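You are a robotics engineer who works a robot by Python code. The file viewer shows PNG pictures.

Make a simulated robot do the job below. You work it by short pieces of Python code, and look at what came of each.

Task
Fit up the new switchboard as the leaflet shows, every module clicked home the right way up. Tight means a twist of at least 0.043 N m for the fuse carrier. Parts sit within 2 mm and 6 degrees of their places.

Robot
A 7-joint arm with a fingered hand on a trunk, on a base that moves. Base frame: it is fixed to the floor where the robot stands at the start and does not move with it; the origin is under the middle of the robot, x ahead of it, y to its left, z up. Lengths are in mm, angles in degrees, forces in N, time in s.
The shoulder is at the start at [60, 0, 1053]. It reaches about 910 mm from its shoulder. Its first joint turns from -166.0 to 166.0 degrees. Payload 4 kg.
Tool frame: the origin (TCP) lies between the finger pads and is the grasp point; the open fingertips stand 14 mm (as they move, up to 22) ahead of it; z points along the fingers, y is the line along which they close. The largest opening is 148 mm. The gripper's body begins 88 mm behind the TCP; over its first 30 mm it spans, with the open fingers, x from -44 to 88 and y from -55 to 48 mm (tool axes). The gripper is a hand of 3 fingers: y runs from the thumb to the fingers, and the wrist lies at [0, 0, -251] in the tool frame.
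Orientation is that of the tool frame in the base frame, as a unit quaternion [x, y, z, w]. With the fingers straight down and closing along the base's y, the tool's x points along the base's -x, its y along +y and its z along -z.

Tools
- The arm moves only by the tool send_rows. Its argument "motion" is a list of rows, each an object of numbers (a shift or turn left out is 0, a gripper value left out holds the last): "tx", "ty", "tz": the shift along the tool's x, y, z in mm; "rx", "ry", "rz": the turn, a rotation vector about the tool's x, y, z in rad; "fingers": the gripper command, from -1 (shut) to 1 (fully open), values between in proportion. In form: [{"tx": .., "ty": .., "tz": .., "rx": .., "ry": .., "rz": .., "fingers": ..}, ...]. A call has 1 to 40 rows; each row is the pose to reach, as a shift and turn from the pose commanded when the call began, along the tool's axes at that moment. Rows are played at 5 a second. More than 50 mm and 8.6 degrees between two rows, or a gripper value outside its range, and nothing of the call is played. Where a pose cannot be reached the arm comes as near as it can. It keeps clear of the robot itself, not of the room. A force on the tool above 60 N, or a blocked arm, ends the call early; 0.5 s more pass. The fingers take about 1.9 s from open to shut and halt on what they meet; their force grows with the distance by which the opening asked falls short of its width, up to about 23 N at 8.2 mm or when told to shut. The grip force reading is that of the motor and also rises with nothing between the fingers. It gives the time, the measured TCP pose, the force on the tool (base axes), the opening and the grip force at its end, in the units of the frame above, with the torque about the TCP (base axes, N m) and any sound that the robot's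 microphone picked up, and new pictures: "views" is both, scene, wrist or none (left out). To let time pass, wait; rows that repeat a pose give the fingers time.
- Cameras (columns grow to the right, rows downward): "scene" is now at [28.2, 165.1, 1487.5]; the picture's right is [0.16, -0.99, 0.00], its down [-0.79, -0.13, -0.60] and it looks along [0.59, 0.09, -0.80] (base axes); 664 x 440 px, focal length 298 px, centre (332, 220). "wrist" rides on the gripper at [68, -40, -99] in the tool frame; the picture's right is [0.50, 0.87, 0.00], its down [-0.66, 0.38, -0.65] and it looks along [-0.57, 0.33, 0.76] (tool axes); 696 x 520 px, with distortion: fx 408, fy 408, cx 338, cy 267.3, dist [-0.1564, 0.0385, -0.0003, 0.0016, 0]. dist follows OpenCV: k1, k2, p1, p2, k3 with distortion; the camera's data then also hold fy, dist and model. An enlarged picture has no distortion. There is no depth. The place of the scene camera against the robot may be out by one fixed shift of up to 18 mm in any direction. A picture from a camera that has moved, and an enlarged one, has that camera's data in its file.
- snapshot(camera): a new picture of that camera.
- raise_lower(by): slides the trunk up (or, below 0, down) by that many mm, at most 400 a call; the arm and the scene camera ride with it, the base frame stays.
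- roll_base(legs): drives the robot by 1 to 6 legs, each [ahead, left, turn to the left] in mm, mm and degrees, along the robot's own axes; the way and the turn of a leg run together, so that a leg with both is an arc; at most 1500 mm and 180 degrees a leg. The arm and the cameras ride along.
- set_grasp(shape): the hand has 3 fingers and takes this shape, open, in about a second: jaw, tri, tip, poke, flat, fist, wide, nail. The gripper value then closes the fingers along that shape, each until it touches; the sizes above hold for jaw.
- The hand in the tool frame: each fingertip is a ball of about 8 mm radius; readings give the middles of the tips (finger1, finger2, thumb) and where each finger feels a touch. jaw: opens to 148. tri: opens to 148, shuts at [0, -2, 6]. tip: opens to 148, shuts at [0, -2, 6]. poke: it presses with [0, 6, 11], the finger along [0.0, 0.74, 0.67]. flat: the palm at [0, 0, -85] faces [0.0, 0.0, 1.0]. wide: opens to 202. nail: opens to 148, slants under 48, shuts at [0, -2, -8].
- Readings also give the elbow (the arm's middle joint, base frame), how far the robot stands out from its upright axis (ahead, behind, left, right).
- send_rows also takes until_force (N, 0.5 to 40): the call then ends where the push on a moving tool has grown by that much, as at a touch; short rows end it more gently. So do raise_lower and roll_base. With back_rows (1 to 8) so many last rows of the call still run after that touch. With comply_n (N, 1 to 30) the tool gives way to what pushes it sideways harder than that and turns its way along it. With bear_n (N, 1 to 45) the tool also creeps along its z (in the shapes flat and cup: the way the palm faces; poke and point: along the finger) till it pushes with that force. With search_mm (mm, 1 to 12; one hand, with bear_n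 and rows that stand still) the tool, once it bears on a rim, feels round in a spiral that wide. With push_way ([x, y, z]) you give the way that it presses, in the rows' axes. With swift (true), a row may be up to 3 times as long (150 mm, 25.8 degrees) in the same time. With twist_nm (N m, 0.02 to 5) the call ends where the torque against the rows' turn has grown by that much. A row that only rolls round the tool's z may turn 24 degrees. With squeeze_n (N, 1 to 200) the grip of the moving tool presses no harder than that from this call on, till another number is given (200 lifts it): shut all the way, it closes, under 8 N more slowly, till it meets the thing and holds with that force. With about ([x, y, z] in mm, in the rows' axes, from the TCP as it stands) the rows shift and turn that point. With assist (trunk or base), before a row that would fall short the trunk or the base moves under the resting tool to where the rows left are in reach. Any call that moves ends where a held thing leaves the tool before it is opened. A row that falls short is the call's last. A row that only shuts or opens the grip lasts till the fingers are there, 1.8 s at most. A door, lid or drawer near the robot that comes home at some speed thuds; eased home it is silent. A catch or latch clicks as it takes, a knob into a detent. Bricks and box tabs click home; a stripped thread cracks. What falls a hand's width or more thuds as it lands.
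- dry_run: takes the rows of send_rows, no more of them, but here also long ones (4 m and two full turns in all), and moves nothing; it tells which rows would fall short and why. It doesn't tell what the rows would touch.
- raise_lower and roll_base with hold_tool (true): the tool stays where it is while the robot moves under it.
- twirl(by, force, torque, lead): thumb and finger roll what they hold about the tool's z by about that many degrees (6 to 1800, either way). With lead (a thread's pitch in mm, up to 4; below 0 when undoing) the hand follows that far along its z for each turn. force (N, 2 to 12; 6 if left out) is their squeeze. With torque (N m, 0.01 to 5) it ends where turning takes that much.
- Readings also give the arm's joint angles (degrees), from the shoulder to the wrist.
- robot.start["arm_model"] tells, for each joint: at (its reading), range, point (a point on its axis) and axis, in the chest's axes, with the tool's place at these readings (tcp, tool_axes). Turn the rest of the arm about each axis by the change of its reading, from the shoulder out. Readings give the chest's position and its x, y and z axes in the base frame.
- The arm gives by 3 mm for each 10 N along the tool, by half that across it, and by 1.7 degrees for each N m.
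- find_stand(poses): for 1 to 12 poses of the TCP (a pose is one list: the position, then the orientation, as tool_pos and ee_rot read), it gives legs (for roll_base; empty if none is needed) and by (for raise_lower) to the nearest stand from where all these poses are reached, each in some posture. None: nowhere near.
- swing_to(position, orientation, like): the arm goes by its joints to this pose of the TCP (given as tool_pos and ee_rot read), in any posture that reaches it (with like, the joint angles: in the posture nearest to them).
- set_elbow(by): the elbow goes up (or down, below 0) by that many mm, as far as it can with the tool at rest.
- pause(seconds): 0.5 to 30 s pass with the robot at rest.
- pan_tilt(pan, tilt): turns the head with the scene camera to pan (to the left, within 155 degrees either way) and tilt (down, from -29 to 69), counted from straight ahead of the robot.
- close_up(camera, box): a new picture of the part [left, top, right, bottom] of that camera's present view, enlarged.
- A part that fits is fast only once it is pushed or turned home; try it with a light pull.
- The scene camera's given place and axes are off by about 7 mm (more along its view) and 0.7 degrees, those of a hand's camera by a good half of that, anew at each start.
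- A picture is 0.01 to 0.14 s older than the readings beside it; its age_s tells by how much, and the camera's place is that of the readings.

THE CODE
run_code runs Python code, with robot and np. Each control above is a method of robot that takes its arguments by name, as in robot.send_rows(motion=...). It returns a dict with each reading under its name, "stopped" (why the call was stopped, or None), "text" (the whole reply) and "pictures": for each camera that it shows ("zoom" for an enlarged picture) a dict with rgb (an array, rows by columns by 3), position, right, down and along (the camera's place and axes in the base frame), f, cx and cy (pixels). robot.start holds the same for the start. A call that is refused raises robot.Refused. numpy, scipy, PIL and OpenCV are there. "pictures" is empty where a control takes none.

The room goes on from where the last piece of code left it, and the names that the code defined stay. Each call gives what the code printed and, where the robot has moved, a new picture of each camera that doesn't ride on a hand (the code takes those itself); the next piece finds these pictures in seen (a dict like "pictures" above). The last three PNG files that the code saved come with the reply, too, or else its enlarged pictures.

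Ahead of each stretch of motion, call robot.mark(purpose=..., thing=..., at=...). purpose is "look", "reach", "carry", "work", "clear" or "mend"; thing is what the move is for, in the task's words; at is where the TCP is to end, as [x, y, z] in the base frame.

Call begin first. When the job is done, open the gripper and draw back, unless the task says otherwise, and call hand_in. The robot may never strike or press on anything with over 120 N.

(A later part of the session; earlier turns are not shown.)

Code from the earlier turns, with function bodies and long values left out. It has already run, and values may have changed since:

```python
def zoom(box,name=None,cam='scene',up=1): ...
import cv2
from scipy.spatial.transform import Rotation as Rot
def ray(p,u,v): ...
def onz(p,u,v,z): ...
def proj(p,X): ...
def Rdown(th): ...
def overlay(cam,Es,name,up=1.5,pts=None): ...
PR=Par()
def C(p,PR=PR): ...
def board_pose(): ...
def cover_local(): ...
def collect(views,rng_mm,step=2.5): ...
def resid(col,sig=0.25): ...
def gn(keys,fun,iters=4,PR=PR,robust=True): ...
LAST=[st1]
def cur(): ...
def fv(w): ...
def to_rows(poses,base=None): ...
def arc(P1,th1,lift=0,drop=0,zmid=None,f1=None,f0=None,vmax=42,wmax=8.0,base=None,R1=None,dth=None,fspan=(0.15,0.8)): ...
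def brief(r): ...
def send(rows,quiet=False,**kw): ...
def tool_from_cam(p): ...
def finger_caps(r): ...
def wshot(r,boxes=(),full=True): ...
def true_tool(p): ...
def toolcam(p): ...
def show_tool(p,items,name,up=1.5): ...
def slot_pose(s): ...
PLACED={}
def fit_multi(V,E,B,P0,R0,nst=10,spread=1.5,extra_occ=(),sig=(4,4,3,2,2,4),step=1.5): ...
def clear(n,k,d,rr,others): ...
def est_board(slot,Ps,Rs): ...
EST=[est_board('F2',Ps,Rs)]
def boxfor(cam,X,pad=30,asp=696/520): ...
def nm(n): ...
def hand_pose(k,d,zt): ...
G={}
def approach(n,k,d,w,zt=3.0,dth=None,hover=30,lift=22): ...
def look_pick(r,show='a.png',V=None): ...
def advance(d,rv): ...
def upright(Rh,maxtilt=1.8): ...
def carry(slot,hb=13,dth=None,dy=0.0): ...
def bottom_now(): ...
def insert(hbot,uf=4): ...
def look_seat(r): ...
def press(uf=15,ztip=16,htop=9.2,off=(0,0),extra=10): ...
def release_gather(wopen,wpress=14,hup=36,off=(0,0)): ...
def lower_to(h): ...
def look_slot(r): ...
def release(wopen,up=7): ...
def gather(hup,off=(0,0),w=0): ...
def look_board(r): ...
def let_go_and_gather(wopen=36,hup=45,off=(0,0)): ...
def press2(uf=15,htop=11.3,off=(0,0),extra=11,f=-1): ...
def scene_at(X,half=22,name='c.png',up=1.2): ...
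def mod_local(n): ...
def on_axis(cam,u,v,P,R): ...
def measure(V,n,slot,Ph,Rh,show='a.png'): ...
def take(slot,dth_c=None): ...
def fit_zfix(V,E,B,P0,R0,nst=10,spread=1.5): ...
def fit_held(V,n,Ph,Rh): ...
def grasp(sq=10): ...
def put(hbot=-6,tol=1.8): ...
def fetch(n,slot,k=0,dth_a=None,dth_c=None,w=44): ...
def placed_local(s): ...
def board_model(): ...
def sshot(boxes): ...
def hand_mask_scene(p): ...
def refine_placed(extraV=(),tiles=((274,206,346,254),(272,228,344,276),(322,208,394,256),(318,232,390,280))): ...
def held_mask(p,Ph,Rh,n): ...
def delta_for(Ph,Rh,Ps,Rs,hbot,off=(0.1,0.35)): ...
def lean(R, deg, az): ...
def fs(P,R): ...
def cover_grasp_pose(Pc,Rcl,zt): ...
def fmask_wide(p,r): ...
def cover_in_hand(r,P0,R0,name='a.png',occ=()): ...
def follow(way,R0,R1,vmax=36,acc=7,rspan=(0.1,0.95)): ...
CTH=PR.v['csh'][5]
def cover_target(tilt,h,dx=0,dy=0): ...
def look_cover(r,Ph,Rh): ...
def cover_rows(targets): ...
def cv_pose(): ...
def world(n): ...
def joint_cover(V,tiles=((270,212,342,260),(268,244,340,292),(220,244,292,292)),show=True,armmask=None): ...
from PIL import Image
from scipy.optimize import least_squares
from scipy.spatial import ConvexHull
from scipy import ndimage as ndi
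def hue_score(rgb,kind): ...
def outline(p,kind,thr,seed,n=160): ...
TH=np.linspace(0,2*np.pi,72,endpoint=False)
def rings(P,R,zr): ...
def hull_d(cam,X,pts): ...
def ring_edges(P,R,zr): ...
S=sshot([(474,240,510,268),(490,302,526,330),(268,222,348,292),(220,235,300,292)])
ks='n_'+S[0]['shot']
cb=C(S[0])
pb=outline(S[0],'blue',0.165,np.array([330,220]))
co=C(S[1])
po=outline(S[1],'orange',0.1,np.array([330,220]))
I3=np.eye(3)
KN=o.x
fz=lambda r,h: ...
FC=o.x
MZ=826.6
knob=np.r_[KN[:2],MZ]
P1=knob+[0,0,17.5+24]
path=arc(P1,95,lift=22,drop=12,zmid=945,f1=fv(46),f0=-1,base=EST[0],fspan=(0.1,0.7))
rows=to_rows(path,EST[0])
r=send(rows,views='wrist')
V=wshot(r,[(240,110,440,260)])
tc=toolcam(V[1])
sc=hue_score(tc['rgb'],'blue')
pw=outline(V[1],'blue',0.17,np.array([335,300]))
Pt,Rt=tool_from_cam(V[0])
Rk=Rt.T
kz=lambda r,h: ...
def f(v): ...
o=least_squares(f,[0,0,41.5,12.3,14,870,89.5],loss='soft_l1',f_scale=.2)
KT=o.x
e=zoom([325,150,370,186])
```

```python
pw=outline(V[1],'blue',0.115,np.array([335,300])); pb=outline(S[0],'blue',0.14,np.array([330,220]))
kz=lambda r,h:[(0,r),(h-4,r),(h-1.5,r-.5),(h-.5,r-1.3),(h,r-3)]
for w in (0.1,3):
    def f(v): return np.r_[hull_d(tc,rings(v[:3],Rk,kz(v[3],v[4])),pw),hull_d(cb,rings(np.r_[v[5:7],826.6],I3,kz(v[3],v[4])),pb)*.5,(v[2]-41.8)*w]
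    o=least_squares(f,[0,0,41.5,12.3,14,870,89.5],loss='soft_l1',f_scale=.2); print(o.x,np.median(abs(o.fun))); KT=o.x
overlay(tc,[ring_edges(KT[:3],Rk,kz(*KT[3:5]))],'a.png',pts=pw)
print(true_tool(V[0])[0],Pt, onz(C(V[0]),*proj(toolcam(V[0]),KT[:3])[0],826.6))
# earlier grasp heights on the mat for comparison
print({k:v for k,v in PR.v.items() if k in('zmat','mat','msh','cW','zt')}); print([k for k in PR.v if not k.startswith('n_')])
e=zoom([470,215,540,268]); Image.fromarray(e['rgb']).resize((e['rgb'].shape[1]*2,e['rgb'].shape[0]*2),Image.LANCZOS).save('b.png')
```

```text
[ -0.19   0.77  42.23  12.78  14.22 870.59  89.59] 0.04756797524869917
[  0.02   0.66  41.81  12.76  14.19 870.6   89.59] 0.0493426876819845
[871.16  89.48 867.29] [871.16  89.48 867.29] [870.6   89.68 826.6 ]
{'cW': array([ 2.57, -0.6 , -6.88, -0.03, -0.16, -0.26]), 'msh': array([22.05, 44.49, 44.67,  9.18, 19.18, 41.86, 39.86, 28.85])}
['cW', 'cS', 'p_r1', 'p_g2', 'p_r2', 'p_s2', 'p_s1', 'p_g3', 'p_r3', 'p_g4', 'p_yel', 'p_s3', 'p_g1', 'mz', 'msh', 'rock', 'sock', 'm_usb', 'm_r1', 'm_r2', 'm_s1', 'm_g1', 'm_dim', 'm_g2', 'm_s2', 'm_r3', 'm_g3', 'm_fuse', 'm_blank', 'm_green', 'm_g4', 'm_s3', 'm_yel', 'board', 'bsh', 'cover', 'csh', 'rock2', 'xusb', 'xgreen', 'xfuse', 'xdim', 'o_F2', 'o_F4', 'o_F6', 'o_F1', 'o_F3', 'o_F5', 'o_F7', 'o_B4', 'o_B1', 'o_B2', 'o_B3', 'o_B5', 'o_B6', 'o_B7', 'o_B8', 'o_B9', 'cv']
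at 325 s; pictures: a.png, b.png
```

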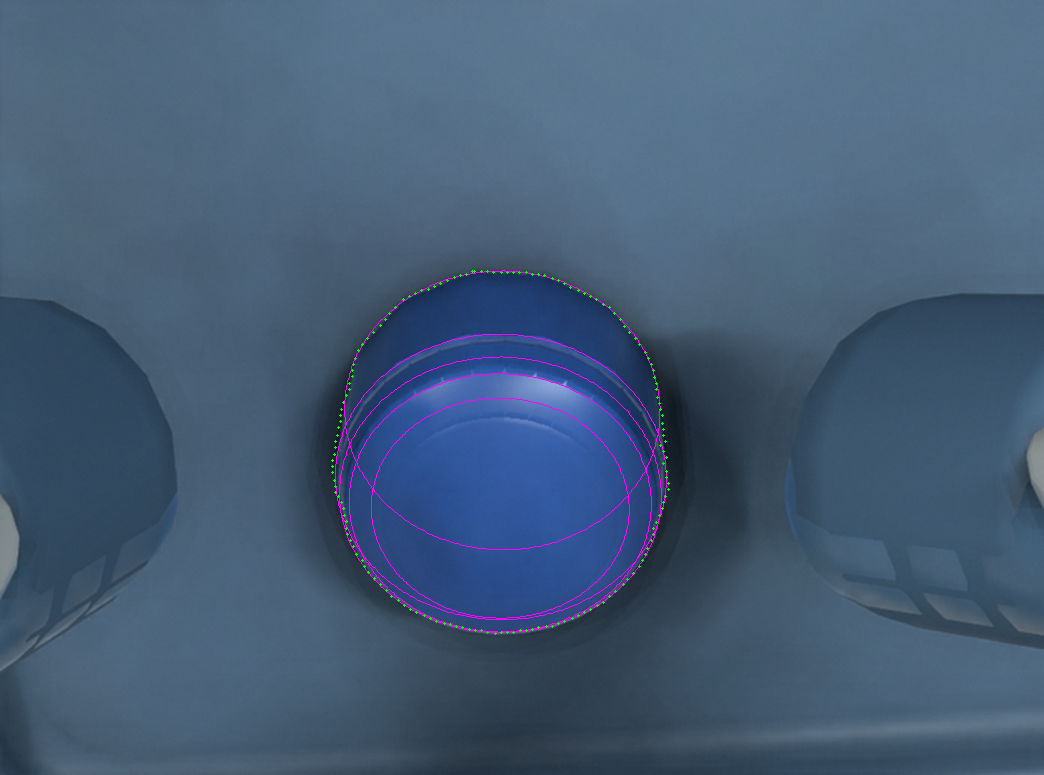

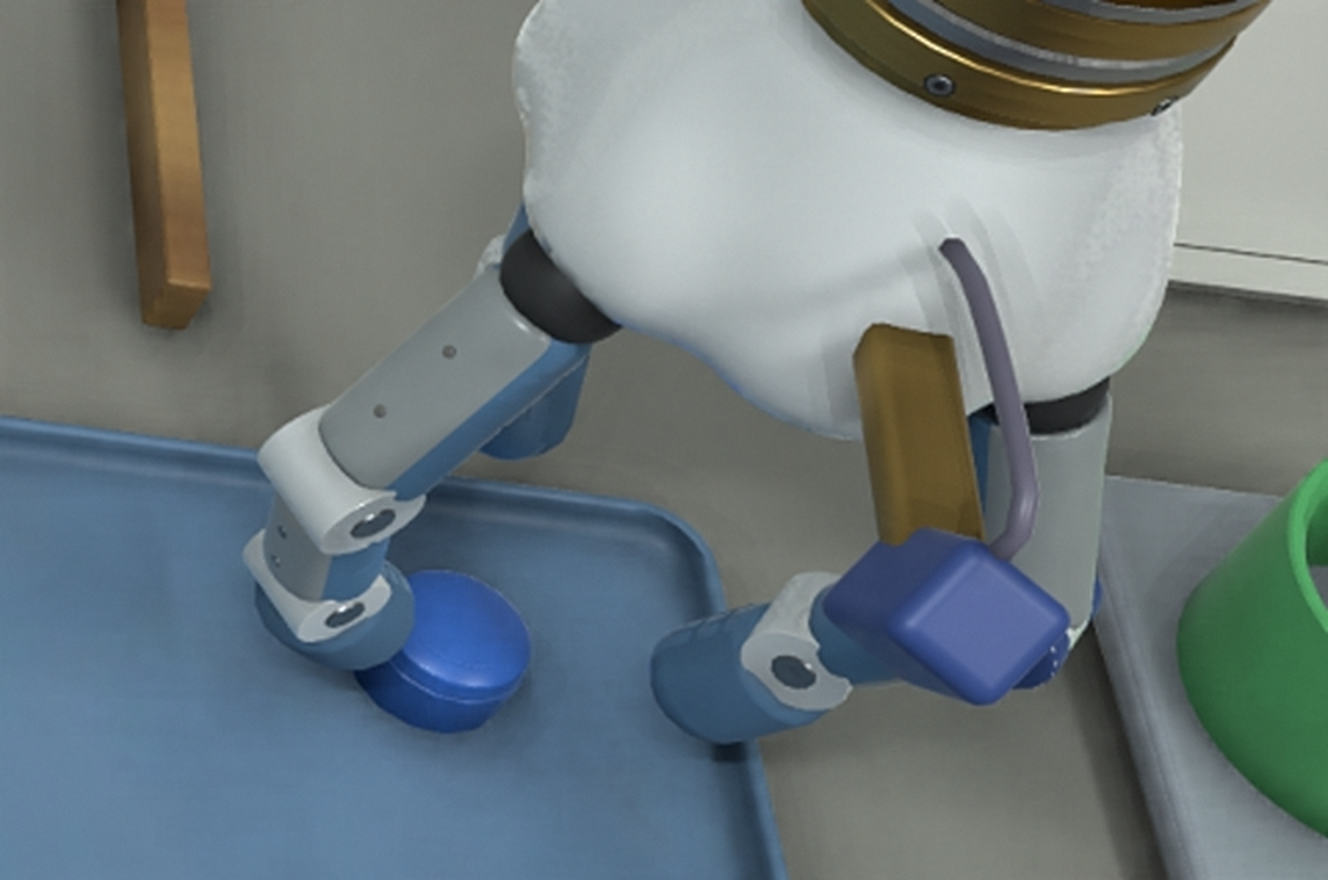

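```python
d=np.array([0.0,0.7,24.7])
rows=[dict(tx=0,ty=0.7*min(1,a*2),tz=round(d[2]*a,2),fingers=fv(w)) for a,w in ((0.2,42),(0.55,38),(0.85,36),(1,35))]+[dict(tx=0,ty=0.7,tz=d[2],fingers=-1)]
r=send(rows,squeeze_n=14,views='wrist'); advance(d,[0,0,0])
V=wshot(r,[(240,140,440,290)]); Image.fromarray(V[1]['rgb']).resize((1044,780),Image.LANCZOS).save('a.png')
e=zoom([472,235,516,268]); Image.fromarray(e['rgb']).resize((e['rgb'].shape[1]*2,e['rgb'].shape[0]*2),Image.LANCZOS).save('b.png')
```

```text
t: 327.3 | tool_pos: [870.9, 90.6, 841.0] | ee_rot: [-0.047, 0.999, -0.003, 0.0] | contact_force: [-0.3, 0.4, 0.5] | moment: [0.01, 0.0, 0.0] | grip_width: 22.2 | finger_force: 14.0 | fingertips: [[14.4, 7.9, 4.6], [-15.5, 9.1, 5.3], [0.2, -18.0, 5.2]] | touch: [[10.2, 6.6, 5.7], [-11.1, 5.9, 7.4], [0.4, -13.6, 5.9]] | joint angles: [41.3, 54.2, 27.1, 87.9, -31.4, 45.6, -56.4] | joints allow a turn about the tool's z of: [290.0, -130.0]
at 327 s; pictures: scene, a.png, b.png
```

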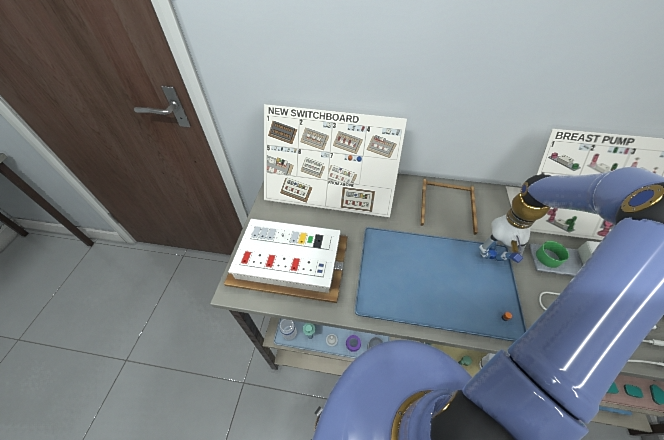

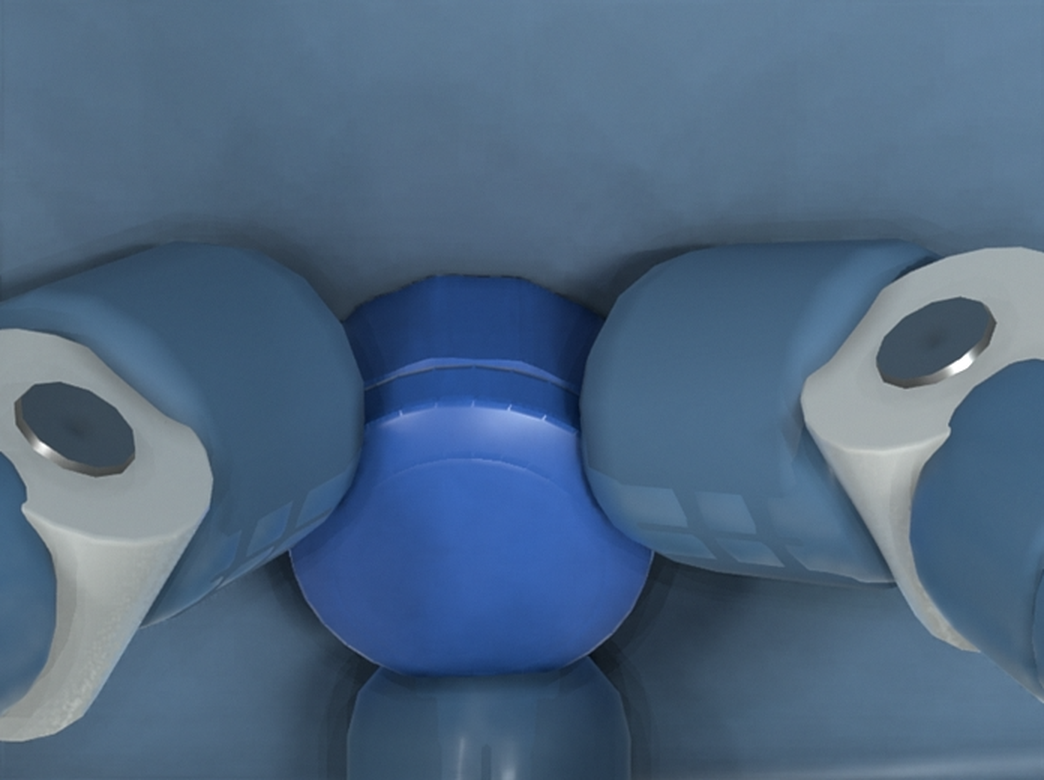

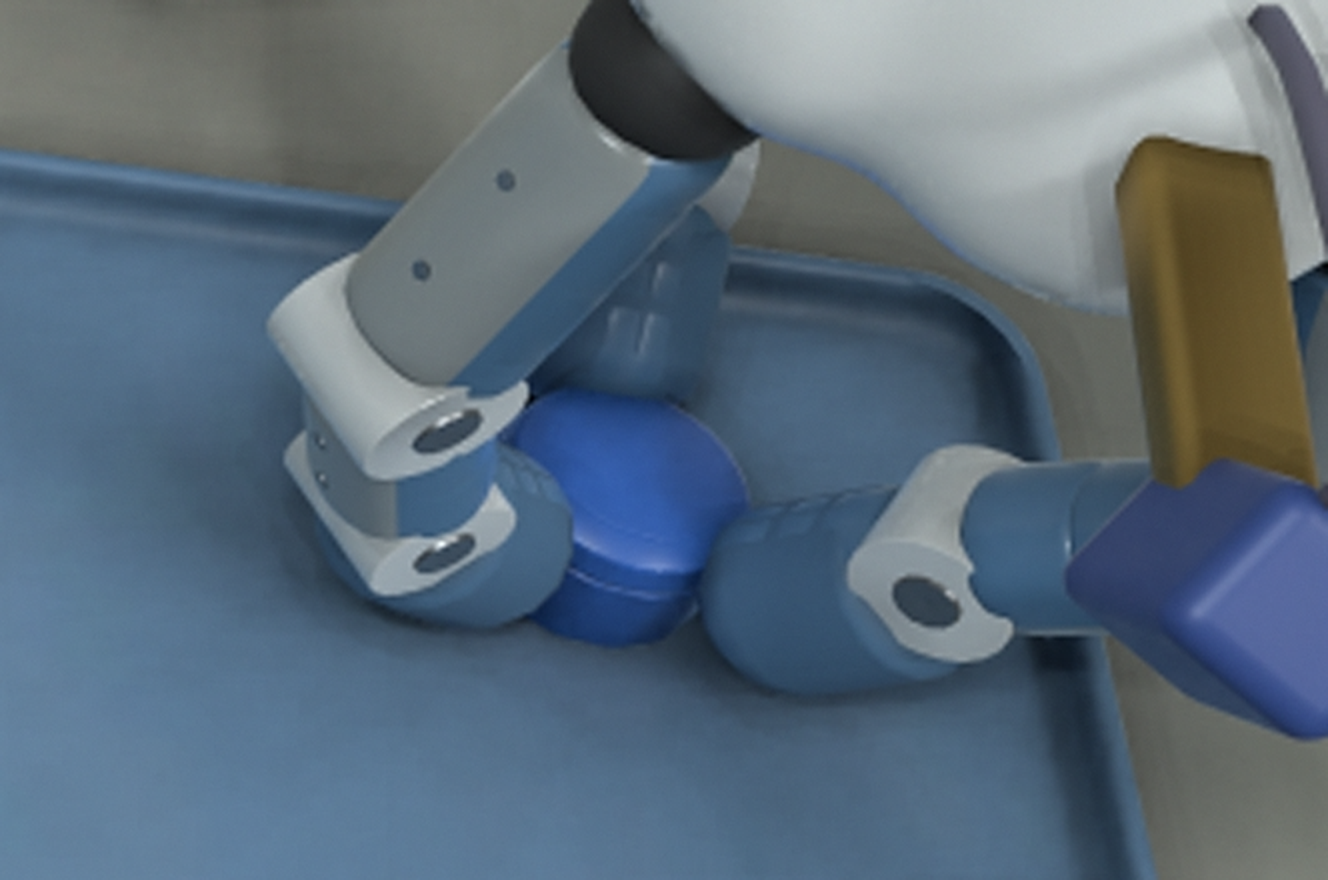

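```python
def knob_in_hand(p,P0,Rk,free=False):
    tc=toolcam(p); pw=outline(p,'blue',0.135,proj(tc,P0)[0],n=500); P=np.array(P0,float)
    for tol in (1.5,0.6,0.35):
        d=hull_d(tc,rings(P,Rk,kz(12.7,14.2)),pw); k=d>-tol
        o=least_squares(lambda v:np.r_[hull_d(tc,rings(v,Rk,kz(12.7,14.2)),pw[k]),(v-P0)*[.3,.3,.5]],P,loss='soft_l1',f_scale=.15); P=o.x
    print('knob',P,k.sum(),np.median(abs(o.fun)).round(3)); overlay(tc,[ring_edges(P,Rk,kz(12.7,14.2))],'b.png',pts=pw[k]); return P
Pk=knob_in_hand(V[1],np.array([0,0,16.]),Rk); KREF=V[1]
Ps_,Rb=slot_pose('B4'); print(PR.v['o_B4'],PR.v['xdim'],placed_local('B4'))
Pb,Rb=board_pose(); spin=Pb+Rb@np.r_[placed_local('B4')[0][:2],19.0]; print(spin)
R1=Rdown(100.2); P1=spin+[0,0,6]-R1@Pk
path=arc(P1,100.2,lift=25,drop=10,zmid=945,base=(np.array([870.7,90.3,842.5]),EST[0][1])); rows=to_rows(path,(np.array([870.7,90.3,842.5]),EST[0][1])); print(len(rows),robot.dry_run(motion=rows)['text'])
robot.mark(purpose='carry',thing='dimmer knob',at=[float(v) for v in P1-[0,0,15]])
r=send(rows,views='wrist'); EST[0]=(P1,R1)
V=wshot(r,[(240,140,440,290),(150,20,550,320)]); Image.fromarray(V[2]['rgb']).resize((1044,780),Image.LANCZOS).save('a.png')
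Pk=knob_in_hand(V[1],Pk,Rk)
```

```text
knob [ 0.35 -1.3  15.9 ] 286 0.164
[-0.42  0.46 -0.08  0.33] [17.94  1.3   0.  ] (array([-22.92,  42.51,   9.12]), array([[ 1.  , -0.01,  0.  ],
       [ 0.01,  1.  ,  0.  ],
       [ 0.  ,  0.  ,  1.  ]]))
[436.63 502.42 889.03]
20 every row is in reach
fingertips at the last pose, as now bent (base frame): [[421.0, 509.0, 906.0], [449.0, 515.0, 906.0], [439.0, 486.0, 906.0]]
t: 331.7 | tool_pos: [434.9, 504.9, 910.9] | ee_rot: [-0.088, 0.996, 0.0, 0.001] | contact_force: [-0.4, -0.3, 0.4] | moment: [-0.02, 0.0, 0.0] | grip_width: 21.9 | finger_force: 13.8 | fingertips: [[14.4, 7.9, 4.6], [-15.5, 9.1, 5.3], [0.2, -18.0, 5.2]] | touch: [[9.1, 5.4, 5.7], [-12.1, 6.0, 5.1], [-0.7, -13.6, 6.0]] | joint angles: [-24.4, 54.6, 32.6, 73.7, -30.5, 60.2, 1.4] | joints allow a turn about the tool's z of: [220.0, -190.0]
knob [-1.72 -0.74 19.09] 239 0.12
at 332 s; pictures: scene, a.png, b.png
```

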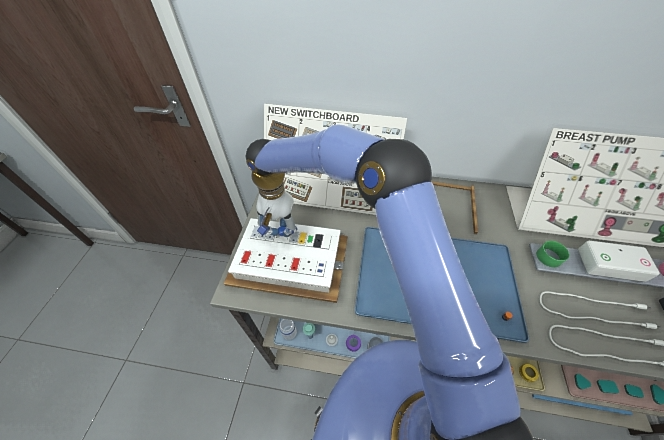

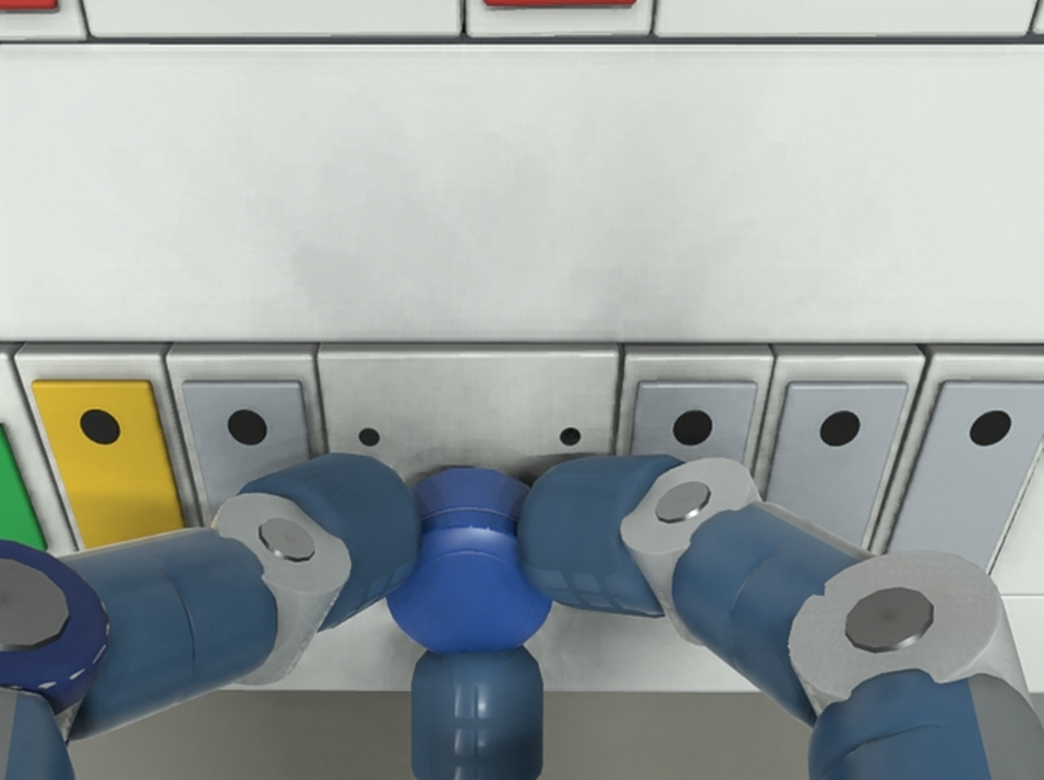

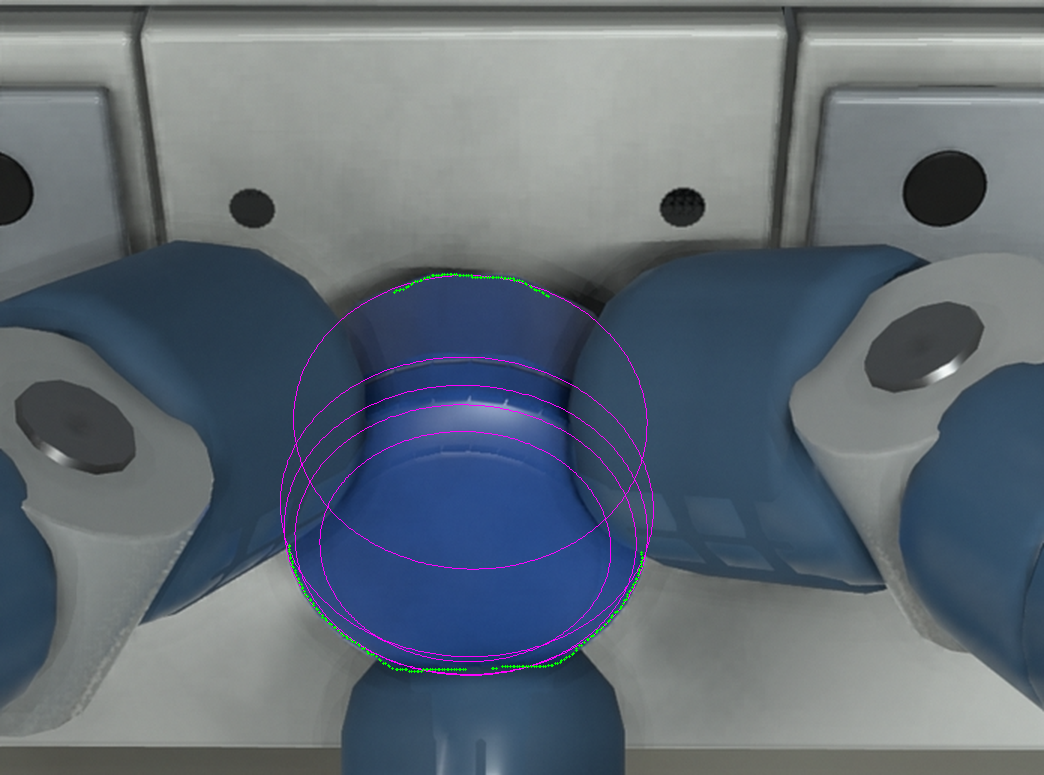

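```python
def board_in_tool(V,slot,ex_r=15):
    P,R=tool_from_cam(V[0]); Pb,Rb=board_pose(); Eb,Bb=board_model(); Ec,Bc=cover_local(); co=np.array([0.3,0.5,CTH])
    off=np.r_[placed_local(slot)[0][:2],0]
    Eb=Eb[Eb[:,:,2].min(1)>8.5]-off; Bb=[(lo-off,hi-off) for lo,hi in Bb]; Ps0,Rs0=R.T@(Pb+Rb@off-P),R.T@Rb
    ex=[(np.zeros(3),np.eye(3),np.array([-ex_r,-ex_r,0.]),np.array([ex_r,ex_r,20.]))]
    Ps,Rs,q=fit_multi(V,Eb,Bb,Ps0,Rs0,nst=8,spread=1.2,step=2.5,extra_occ=ex,sig=(3,3,3,.5,.5,.5))
    Rw=Rb@Rs.T; EST[0]=(Pb+Rb@off-Rw@Ps,Rw); G['Ps'],G['Rs']=Ps,Rs; print('slot in tool',Ps,q,'tilt',Rs[:,2]); show_tool(V[0],[(Eb,Ps,Rs)],'a.png'); return Ps,Rs
Ps,Rs=board_in_tool(V,'B4'); print('spindle top in tool',Ps+Rs@[0,0,19],EST[0][0])
S=sshot([(258,218,294,245),(270,222,342,270),(240,240,312,288)]); ks='n_'+S[0]['shot']; PR.v[ks]=PR.v['n_s118'].copy()
Image.fromarray(S[0]['rgb']).resize((1328,880),Image.LANCZOS).save('b.png')
```

```text
slot in tool [ 0.1  -2.2  40.95] (1131, 0.096, 0.76, 4) tilt [ 0.   -0.01 -1.  ]
spindle top in tool [ 0.12 -2.3  21.95] [436.37 504.82 910.98]
at 332 s; pictures: a.png, b.png
```

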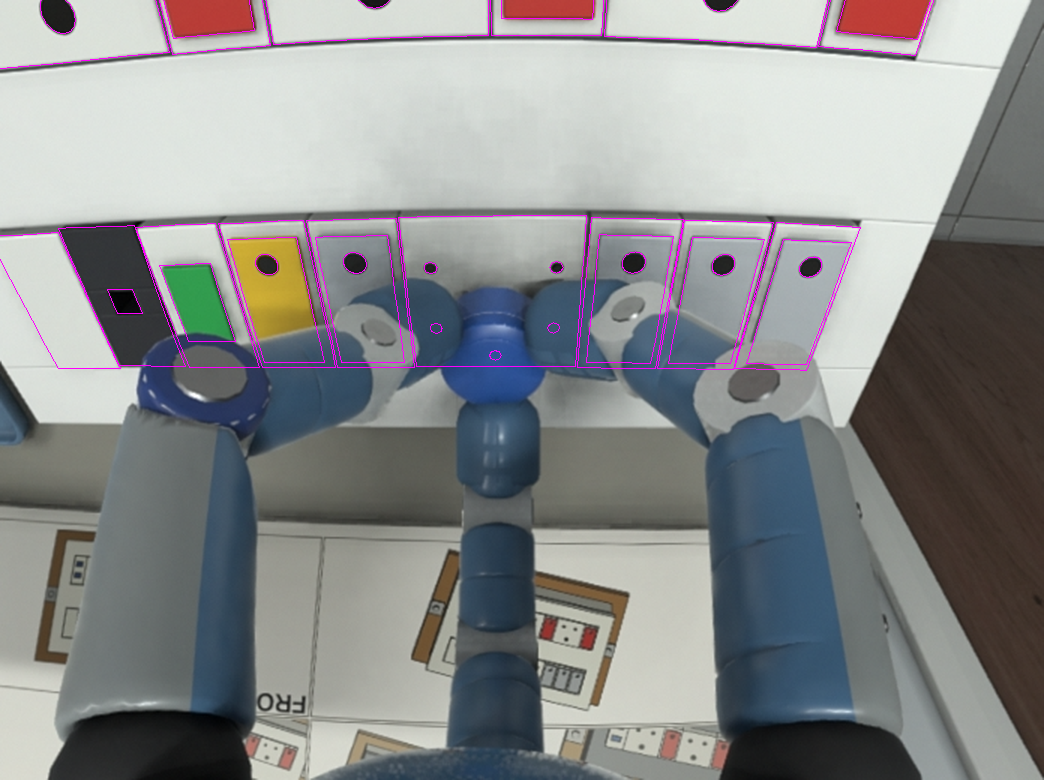

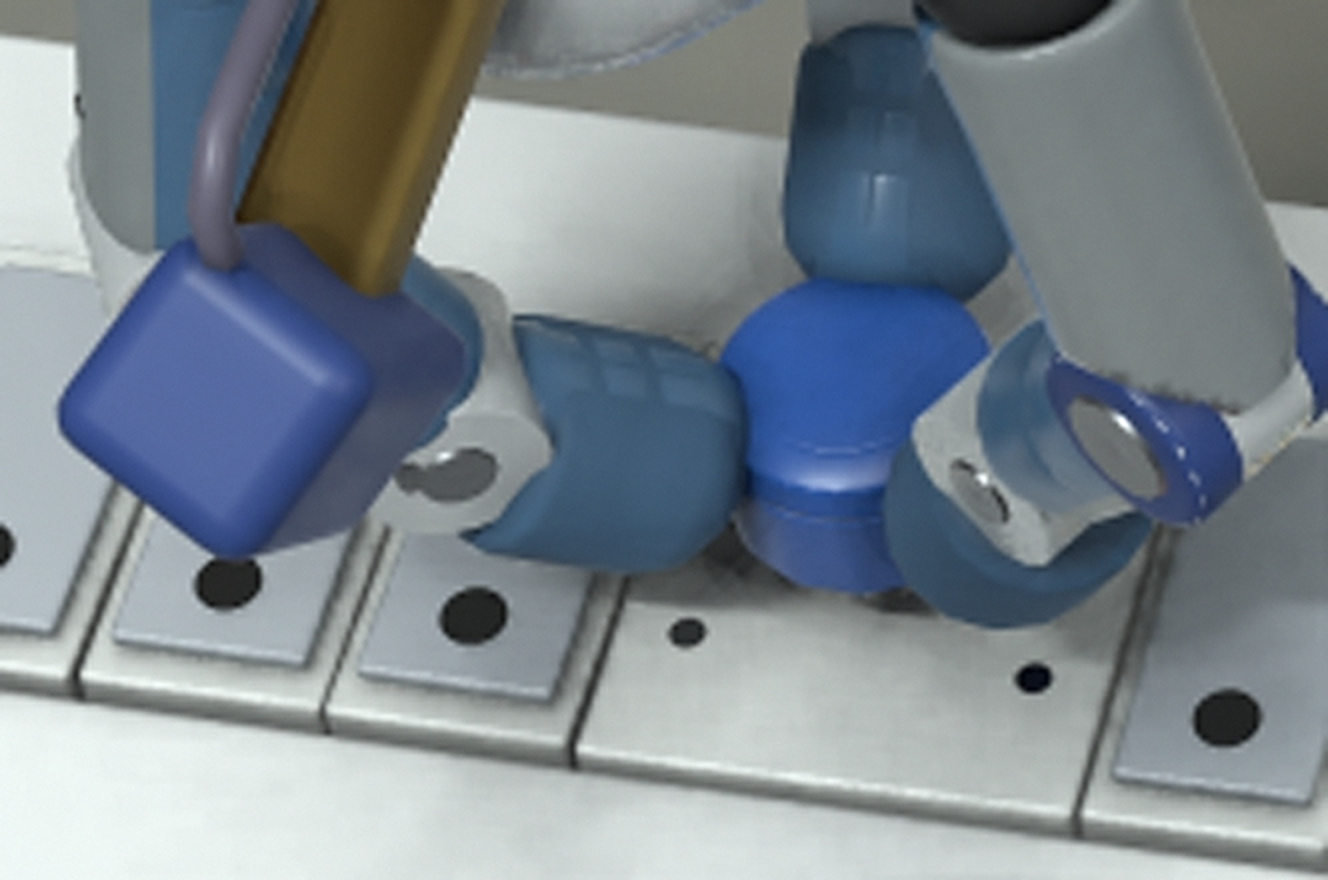

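```python
def loc_scene(S,extra_r=()):
    P,R=EST[0]; r_=LAST[0]; caps=finger_caps(r_)
    pts=np.concatenate([np.array([[0,0,-90],[0,0,-120],[0,0,-160],[0,0,-200],[0,0,-250],[68,-40,-99],[45,-25,-110],[0,0,8]])]+[np.linspace(a,b,5) for a,b,_ in caps])@R.T+P
    rad=np.r_[[55,56,50,50,65,25,20,17],np.repeat([c[2]+3 for c in caps],5)]
    for p in S:
        def m(X,uv,o=C(p)['position']):
            q=pts-o; d=X-o; L=np.linalg.norm(d,axis=1); d=d/L[:,None]; s=np.clip(d@q.T,0,L[:,None])
            return (((q**2).sum(1)[None]-2*s*(d@q.T)+s*s)>rad[None]**2).all(1)&(X[:,2]>878.3)
        p['mask']=m
    ks='n_'+S[0]['shot']; PR.v[ks]=PR.v['n_s118'].copy(); PR.prior[ks]=(PR.v[ks].copy(),np.array([2,2,2,.1,.1,.1]))
    objs=['@'+s for s in PLACED]
    for rng in (2.0,1.3,0.9,0.6,0.5):
        col=collect([(p,objs) for p in S],rng,step=2); gn([ks],lambda:resid(col,sig=max(.2,rng/4)),iters=2)
    print('scene',PR.v[ks],np.median(abs(resid(col,1))).round(3))
def in_tool(cam):
    P,R=EST[0]; q=dict(cam); q['position']=R.T@(cam['position']-P)
    for k in('right','down','along'): q[k]=R.T@cam[k]
    return q
def tri2(a,ua,b,ub):
    A=np.zeros((3,3));y=np.zeros(3); L=[ray(a,*ua),ray(b,*ub)]
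    for o,d in L: M=np.eye(3)-np.outer(d,d);A+=M;y+=M@o
    X=np.linalg.solve(A,y); return X,np.linalg.norm(np.cross(X-L[0][0],L[0][1]))
loc_scene(S); st=in_tool(C(S[0])); tc=toolcam(V[1])
print('pin',tri2(tc,(614.7,230.7),st,(225,237.5)))
pw=outline(V[1],'blue',0.135,np.array([312,320]),n=500); ps_=outline(S[0],'blue',0.15,np.array([425,210]),n=400)
v=np.array([-.9,-.9,17.5,0,0.]); P0=v.copy()
def Rv(v): return Rot.from_rotvec([v[3],v[4],0],degrees=True).as_matrix()@Rs
for tol in (1.2,0.6,0.35):
    X=rings(v[:3],Rv(v),kz(12.7,14.2)); k=hull_d(tc,X,pw)>-tol; k2=hull_d(st,X,ps_)>-tol
    o=least_squares(lambda v:np.r_[hull_d(tc,rings(v[:3],Rv(v),kz(12.7,14.2)),pw[k]),hull_d(st,rings(v[:3],Rv(v),kz(12.7,14.2)),ps_[k2]),(v-P0)*[.3,.3,.3,.5,.5]],v,loss='soft_l1',f_scale=.15); v=o.x; print(v,k.sum(),k2.sum(),np.median(abs(o.fun)).round(3))
overlay(tc,[ring_edges(v[:3],Rv(v),kz(12.7,14.2))],'a.png',pts=pw[k]); overlay(st,[ring_edges(v[:3],Rv(v),kz(12.7,14.2)),ring_edges(Ps,Rs,[(9.2,3),(19,3)]),in_tool and (world('@B4')[0]-EST[0][0])@EST[0][1]],'b.png',pts=ps_[k2],up=2)
```

```text
scene [ 2.   -0.2   3.3   0.03  0.28  0.04] 0.112
pin (array([32.63,  8.39, -9.16]), np.float64(0.12054261717763766))
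[-2.06 -0.74 19.56  1.72  0.3 ] 276 170 0.163
[-2.15 -0.59 19.66  0.55  0.03] 261 158 0.147
[-2.25 -0.53 19.65  0.03 -0.7 ] 242 133 0.119
at 332 s; pictures: a.png, b.png
```

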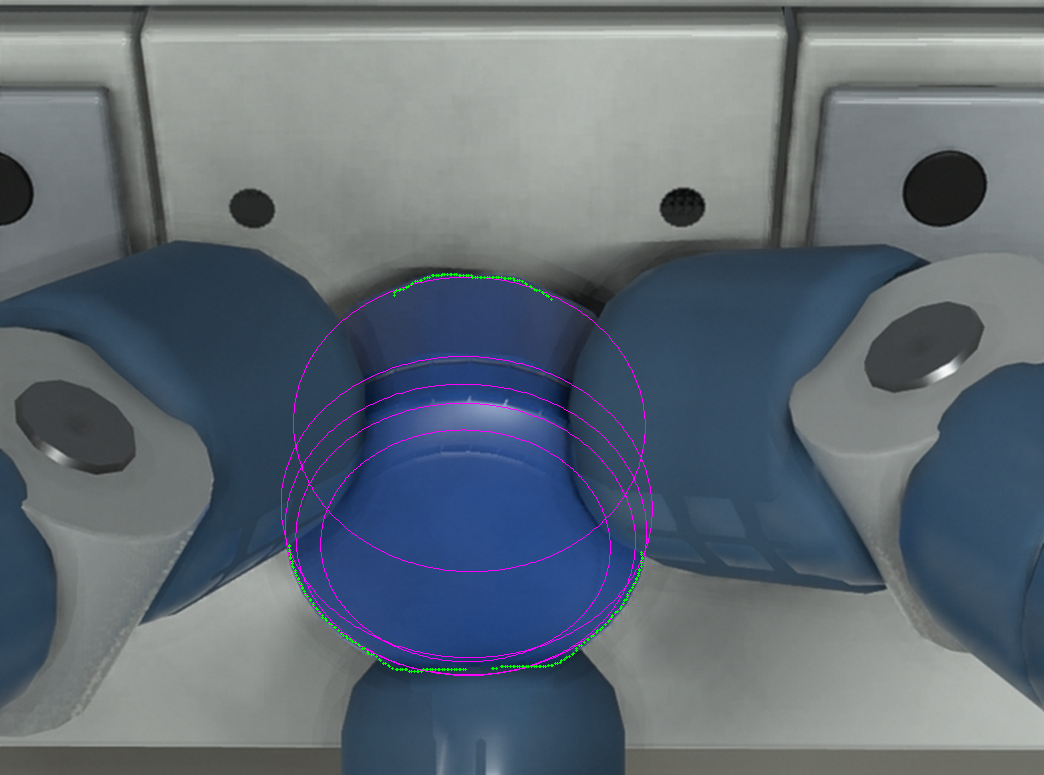

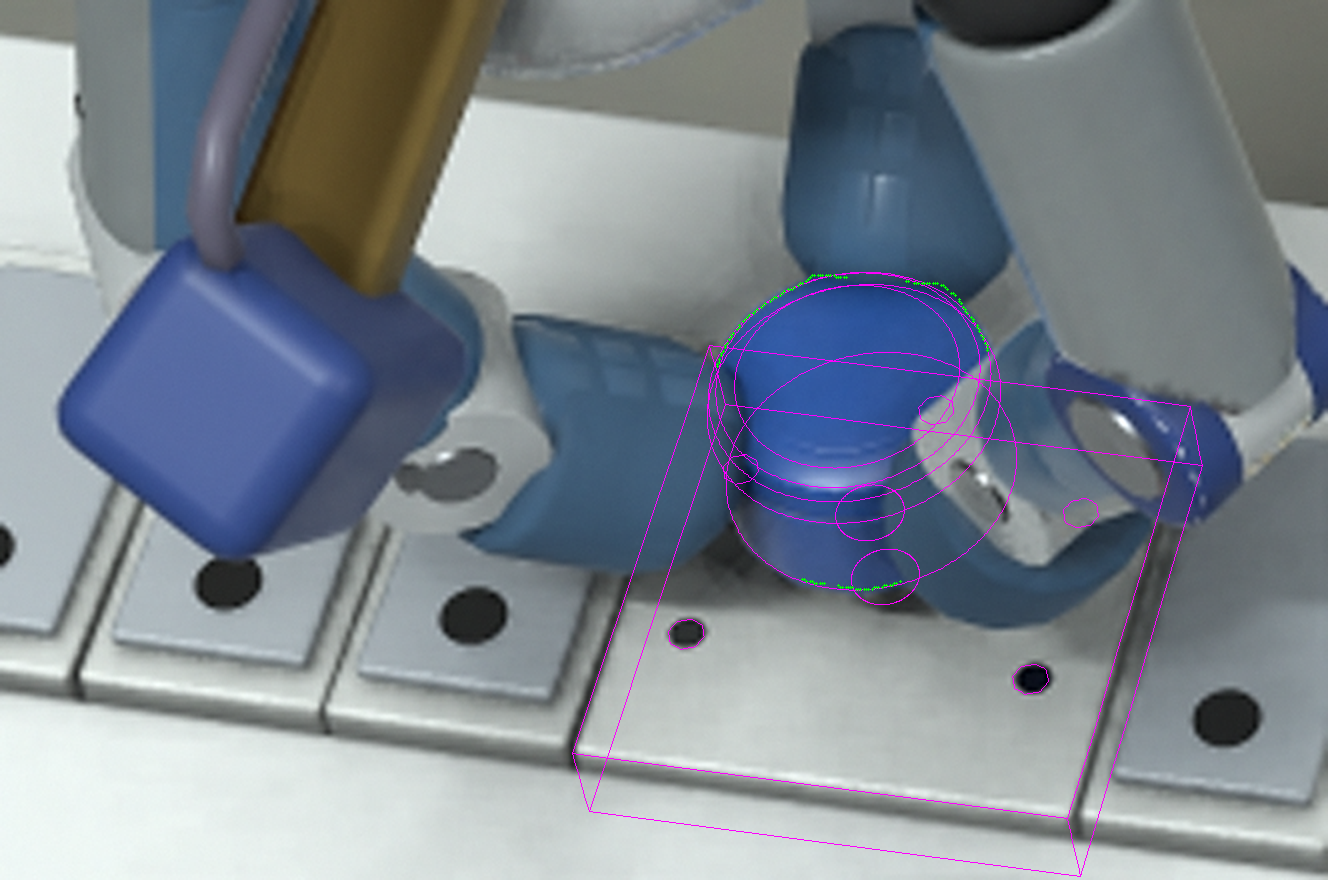

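```python
def hull_edges(cam,X,rng_mm=0.8,n=240,outside=None,minc=8):
    uv=proj(cam,X); h=ConvexHull(uv); poly=uv[h.vertices]; poly=np.r_[poly,poly[:1]]; s=np.r_[0,np.cumsum(np.linalg.norm(np.diff(poly,axis=0),axis=1))]
    t=np.linspace(0,s[-1],n,endpoint=False); f=lambda t:np.stack([np.interp(t%s[-1],s,poly[:,i]) for i in(0,1)],1)
    p=f(t); tg=f(t+3)-f(t-3); tg/=np.linalg.norm(tg,axis=1)[:,None]; nr=np.stack([tg[:,1],-tg[:,0]],1); nr*=np.sign(((p-p.mean(0))*nr).sum(1))[:,None]
    sc=cam['f']/((X.mean(0)-cam['position'])@cam['along']); img=cv2.GaussianBlur(cam['rgb'].astype(np.float32),(0,0),0.8)
    u=np.arange(-rng_mm*sc-4,rng_mm*sc+4,0.25); Q=p[:,None]+nr[:,None]*u[None,:,None]
    prof=np.stack([ndi.map_coordinates(img[...,c],[Q[...,1],Q[...,0]],order=1,mode='nearest') for c in range(3)],-1)
    g=np.linalg.norm(ndi.gaussian_filter1d(prof,3,axis=1,order=1),axis=2)*4; g[:,:16]=0; g[:,-16:]=0; j=g.argmax(1); i=np.arange(n)
    out=prof[i,np.minimum(j+int(4*max(3,0.5*sc)),len(u)-1)]; ins=prof[i,np.maximum(j-int(4*max(3,0.5*sc)),0)]
    ok=(g[i,j]>minc/2)&(j>17)&(j<len(u)-18)
    if outside is not None: ok&=outside(out,ins)
    return (p+nr*u[j][:,None])[ok]
grey=lambda o,i:(abs(o[:,2]-o[:,0])<22)&((i[:,2]-i[:,1])>15)
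z1=zoom([290,180,390,275],cam='wrist'); z1.update(kind='W',shot=V[0]['shot'],r=V[0]['r']); tc=toolcam(z1)
v=np.array([-1.6,-.9,18.5,12.7,0,0]); P0=v.copy()
for rng in (1.0,0.6,0.4):
    X=rings(v[:3],Rs,kz(v[3],14.2)); a=hull_edges(tc,X,rng,outside=grey,minc=4); b=hull_edges(st,X,rng,outside=grey,minc=4)
    def f(v):
        X=rings(v[:3],Rs,kz(v[3],14.2)); return np.r_[hull_d(tc,X,a)+v[4],hull_d(st,X,b)+v[5],(v-P0)*[.05,.05,.05,.5,1,1]]
    o=least_squares(f,v,loss='soft_l1',f_scale=.1); v=o.x; print(v,len(a),len(b),np.median(abs(o.fun)).round(3))
overlay(tc,[ring_edges(v[:3],Rs,kz(v[3],14.2)[:2])],'a.png',pts=a); 
q=dict(st); overlay(st,[ring_edges(v[:3],Rs,kz(v[3],14.2)[:1])],'b.png',pts=b,up=4); Image.open('b.png').crop((1300,450,2200,1300)).save('b.png')
```

```text
[-2.16 -0.5  19.82 12.45 -0.46 -0.34] 100 87 0.063
[-2.16 -0.51 19.78 12.56 -0.33 -0.24] 97 83 0.057
[-2.15 -0.51 19.73 12.65 -0.2  -0.13] 61 67 0.053
at 332 s; pictures: a.png, b.png
```

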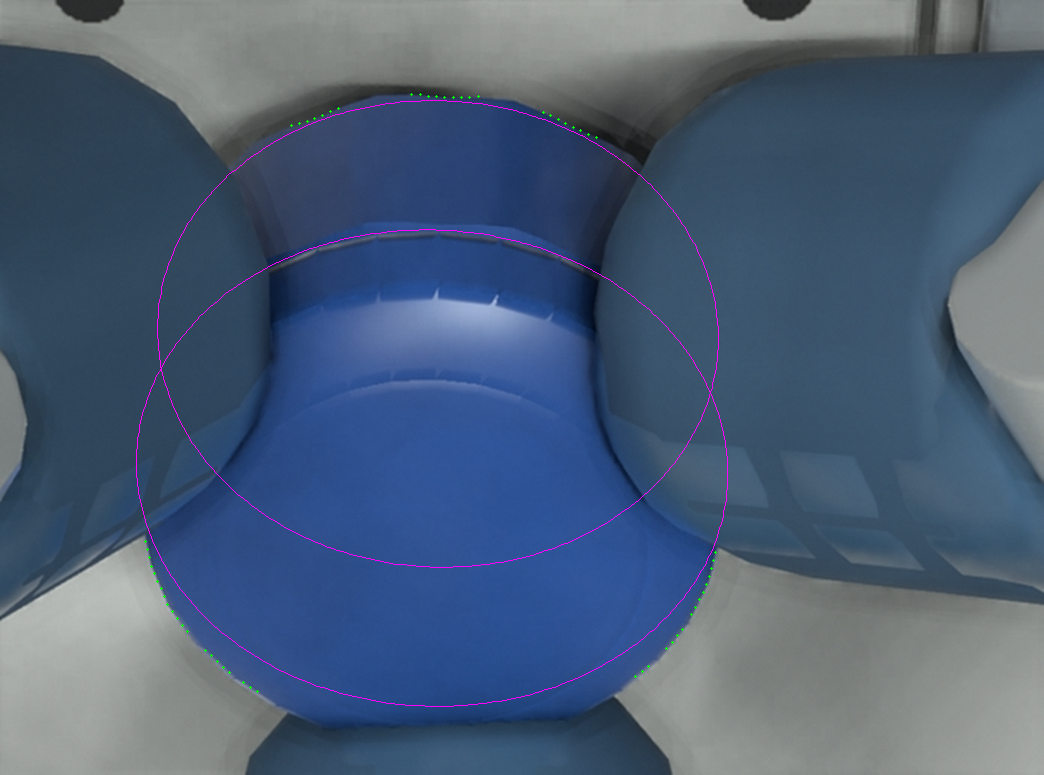

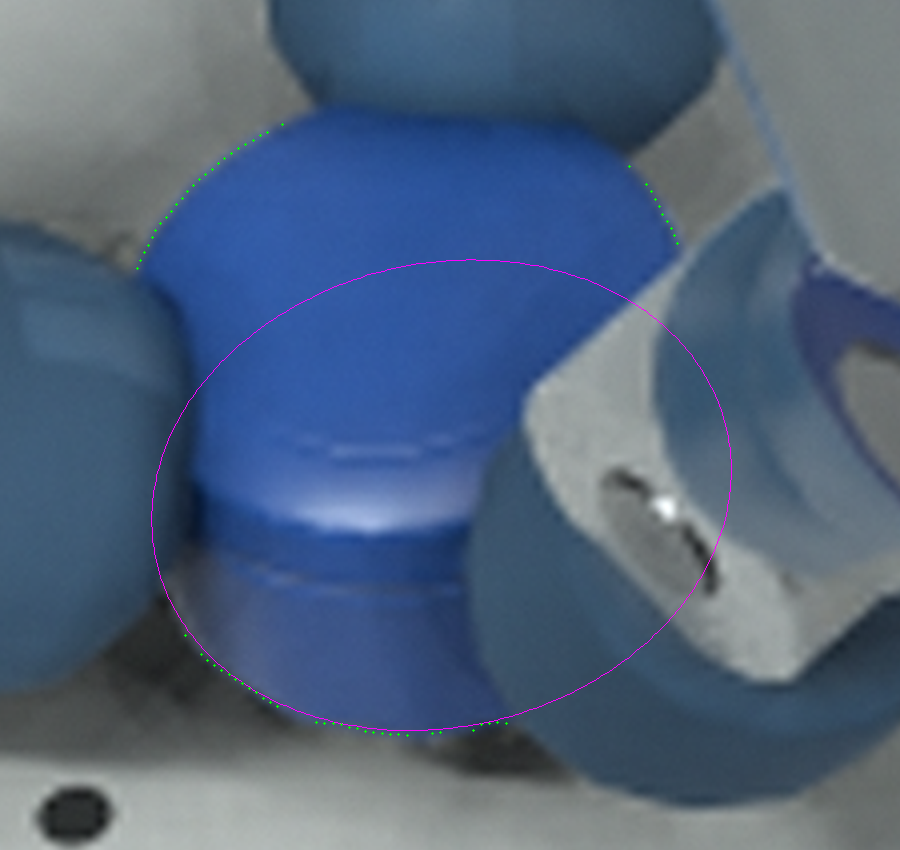

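```python
Pk=v[:3].copy(); d=Ps+Rs@[0,0,19]-Pk; print(d)
ax=-Rs[:,2]; rows=[]
for a,z in ((0.6,-2.25),(1,-2.0),(1,-1.0),(1,1),(1,3.5),(1,6),(1,8.5),(1,10.5),(1,12.5),(1,14.5),(1,16)):
    t=np.r_[d[:2]*a,d[2]]+ax*z; rows.append(dict(tx=round(t[0],3),ty=round(t[1],3),tz=round(t[2],3)))
P,R=EST[0]; robot.mark(purpose='carry',thing='dimmer knob',at=[float(x) for x in P+R@(d+ax*9.8)])
r=send(rows,until_force=9,views='wrist')
V=wshot(r,[(240,140,440,290),(150,20,550,320)]); Ps0=Ps.copy()
EST[0]=cur(); Ps,Rs=board_in_tool(V,'B4')
Pk2=knob_in_hand(V[1],Pk,Rs); print('knob base over flange',Rs.T@(Pk2-Ps)-[0,0,9.2],Rs.T@(Pk-Ps)-[0,0,9.2])
```

```text
[ 2.27 -1.79  2.22]
t: 334.5 | tool_pos: [433.2, 501.8, 900.2] | ee_rot: [-0.088, 0.996, 0.0, 0.001] | contact_force: [1.0, 2.3, 2.7] | moment: [0.0, -0.02, 0.03] | grip_width: 22.2 | finger_force: 13.6 | fingertips: [[13.3, 7.7, 4.7], [-15.6, 8.4, 5.0], [0.2, -18.0, 5.2]] | touch: [[8.4, 5.2, 6.2], [-12.3, 4.9, 5.9], [-1.0, -13.0, 6.8]] | joint angles: [-24.7, 55.2, 32.1, 74.6, -30.8, 58.6, 1.9] | joints allow a turn about the tool's z of: [220.0, -190.0] | heard: snap | stopped in row 11: the force on the tool changed by as much as was asked; the commanded pose now lies on the row's line, as far along as the tool got
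slot in tool [-1.87 -0.86 29.75] (893, 0.091, 0.74, 5) tilt [-0.  0. -1.]
knob [-1.84 -0.81 18.9 ] 214 0.09
knob base over flange [-0.06 -0.01  1.66] [-0.17  0.41  0.82]
at 334 s; pictures: scene, a.png, b.png
```

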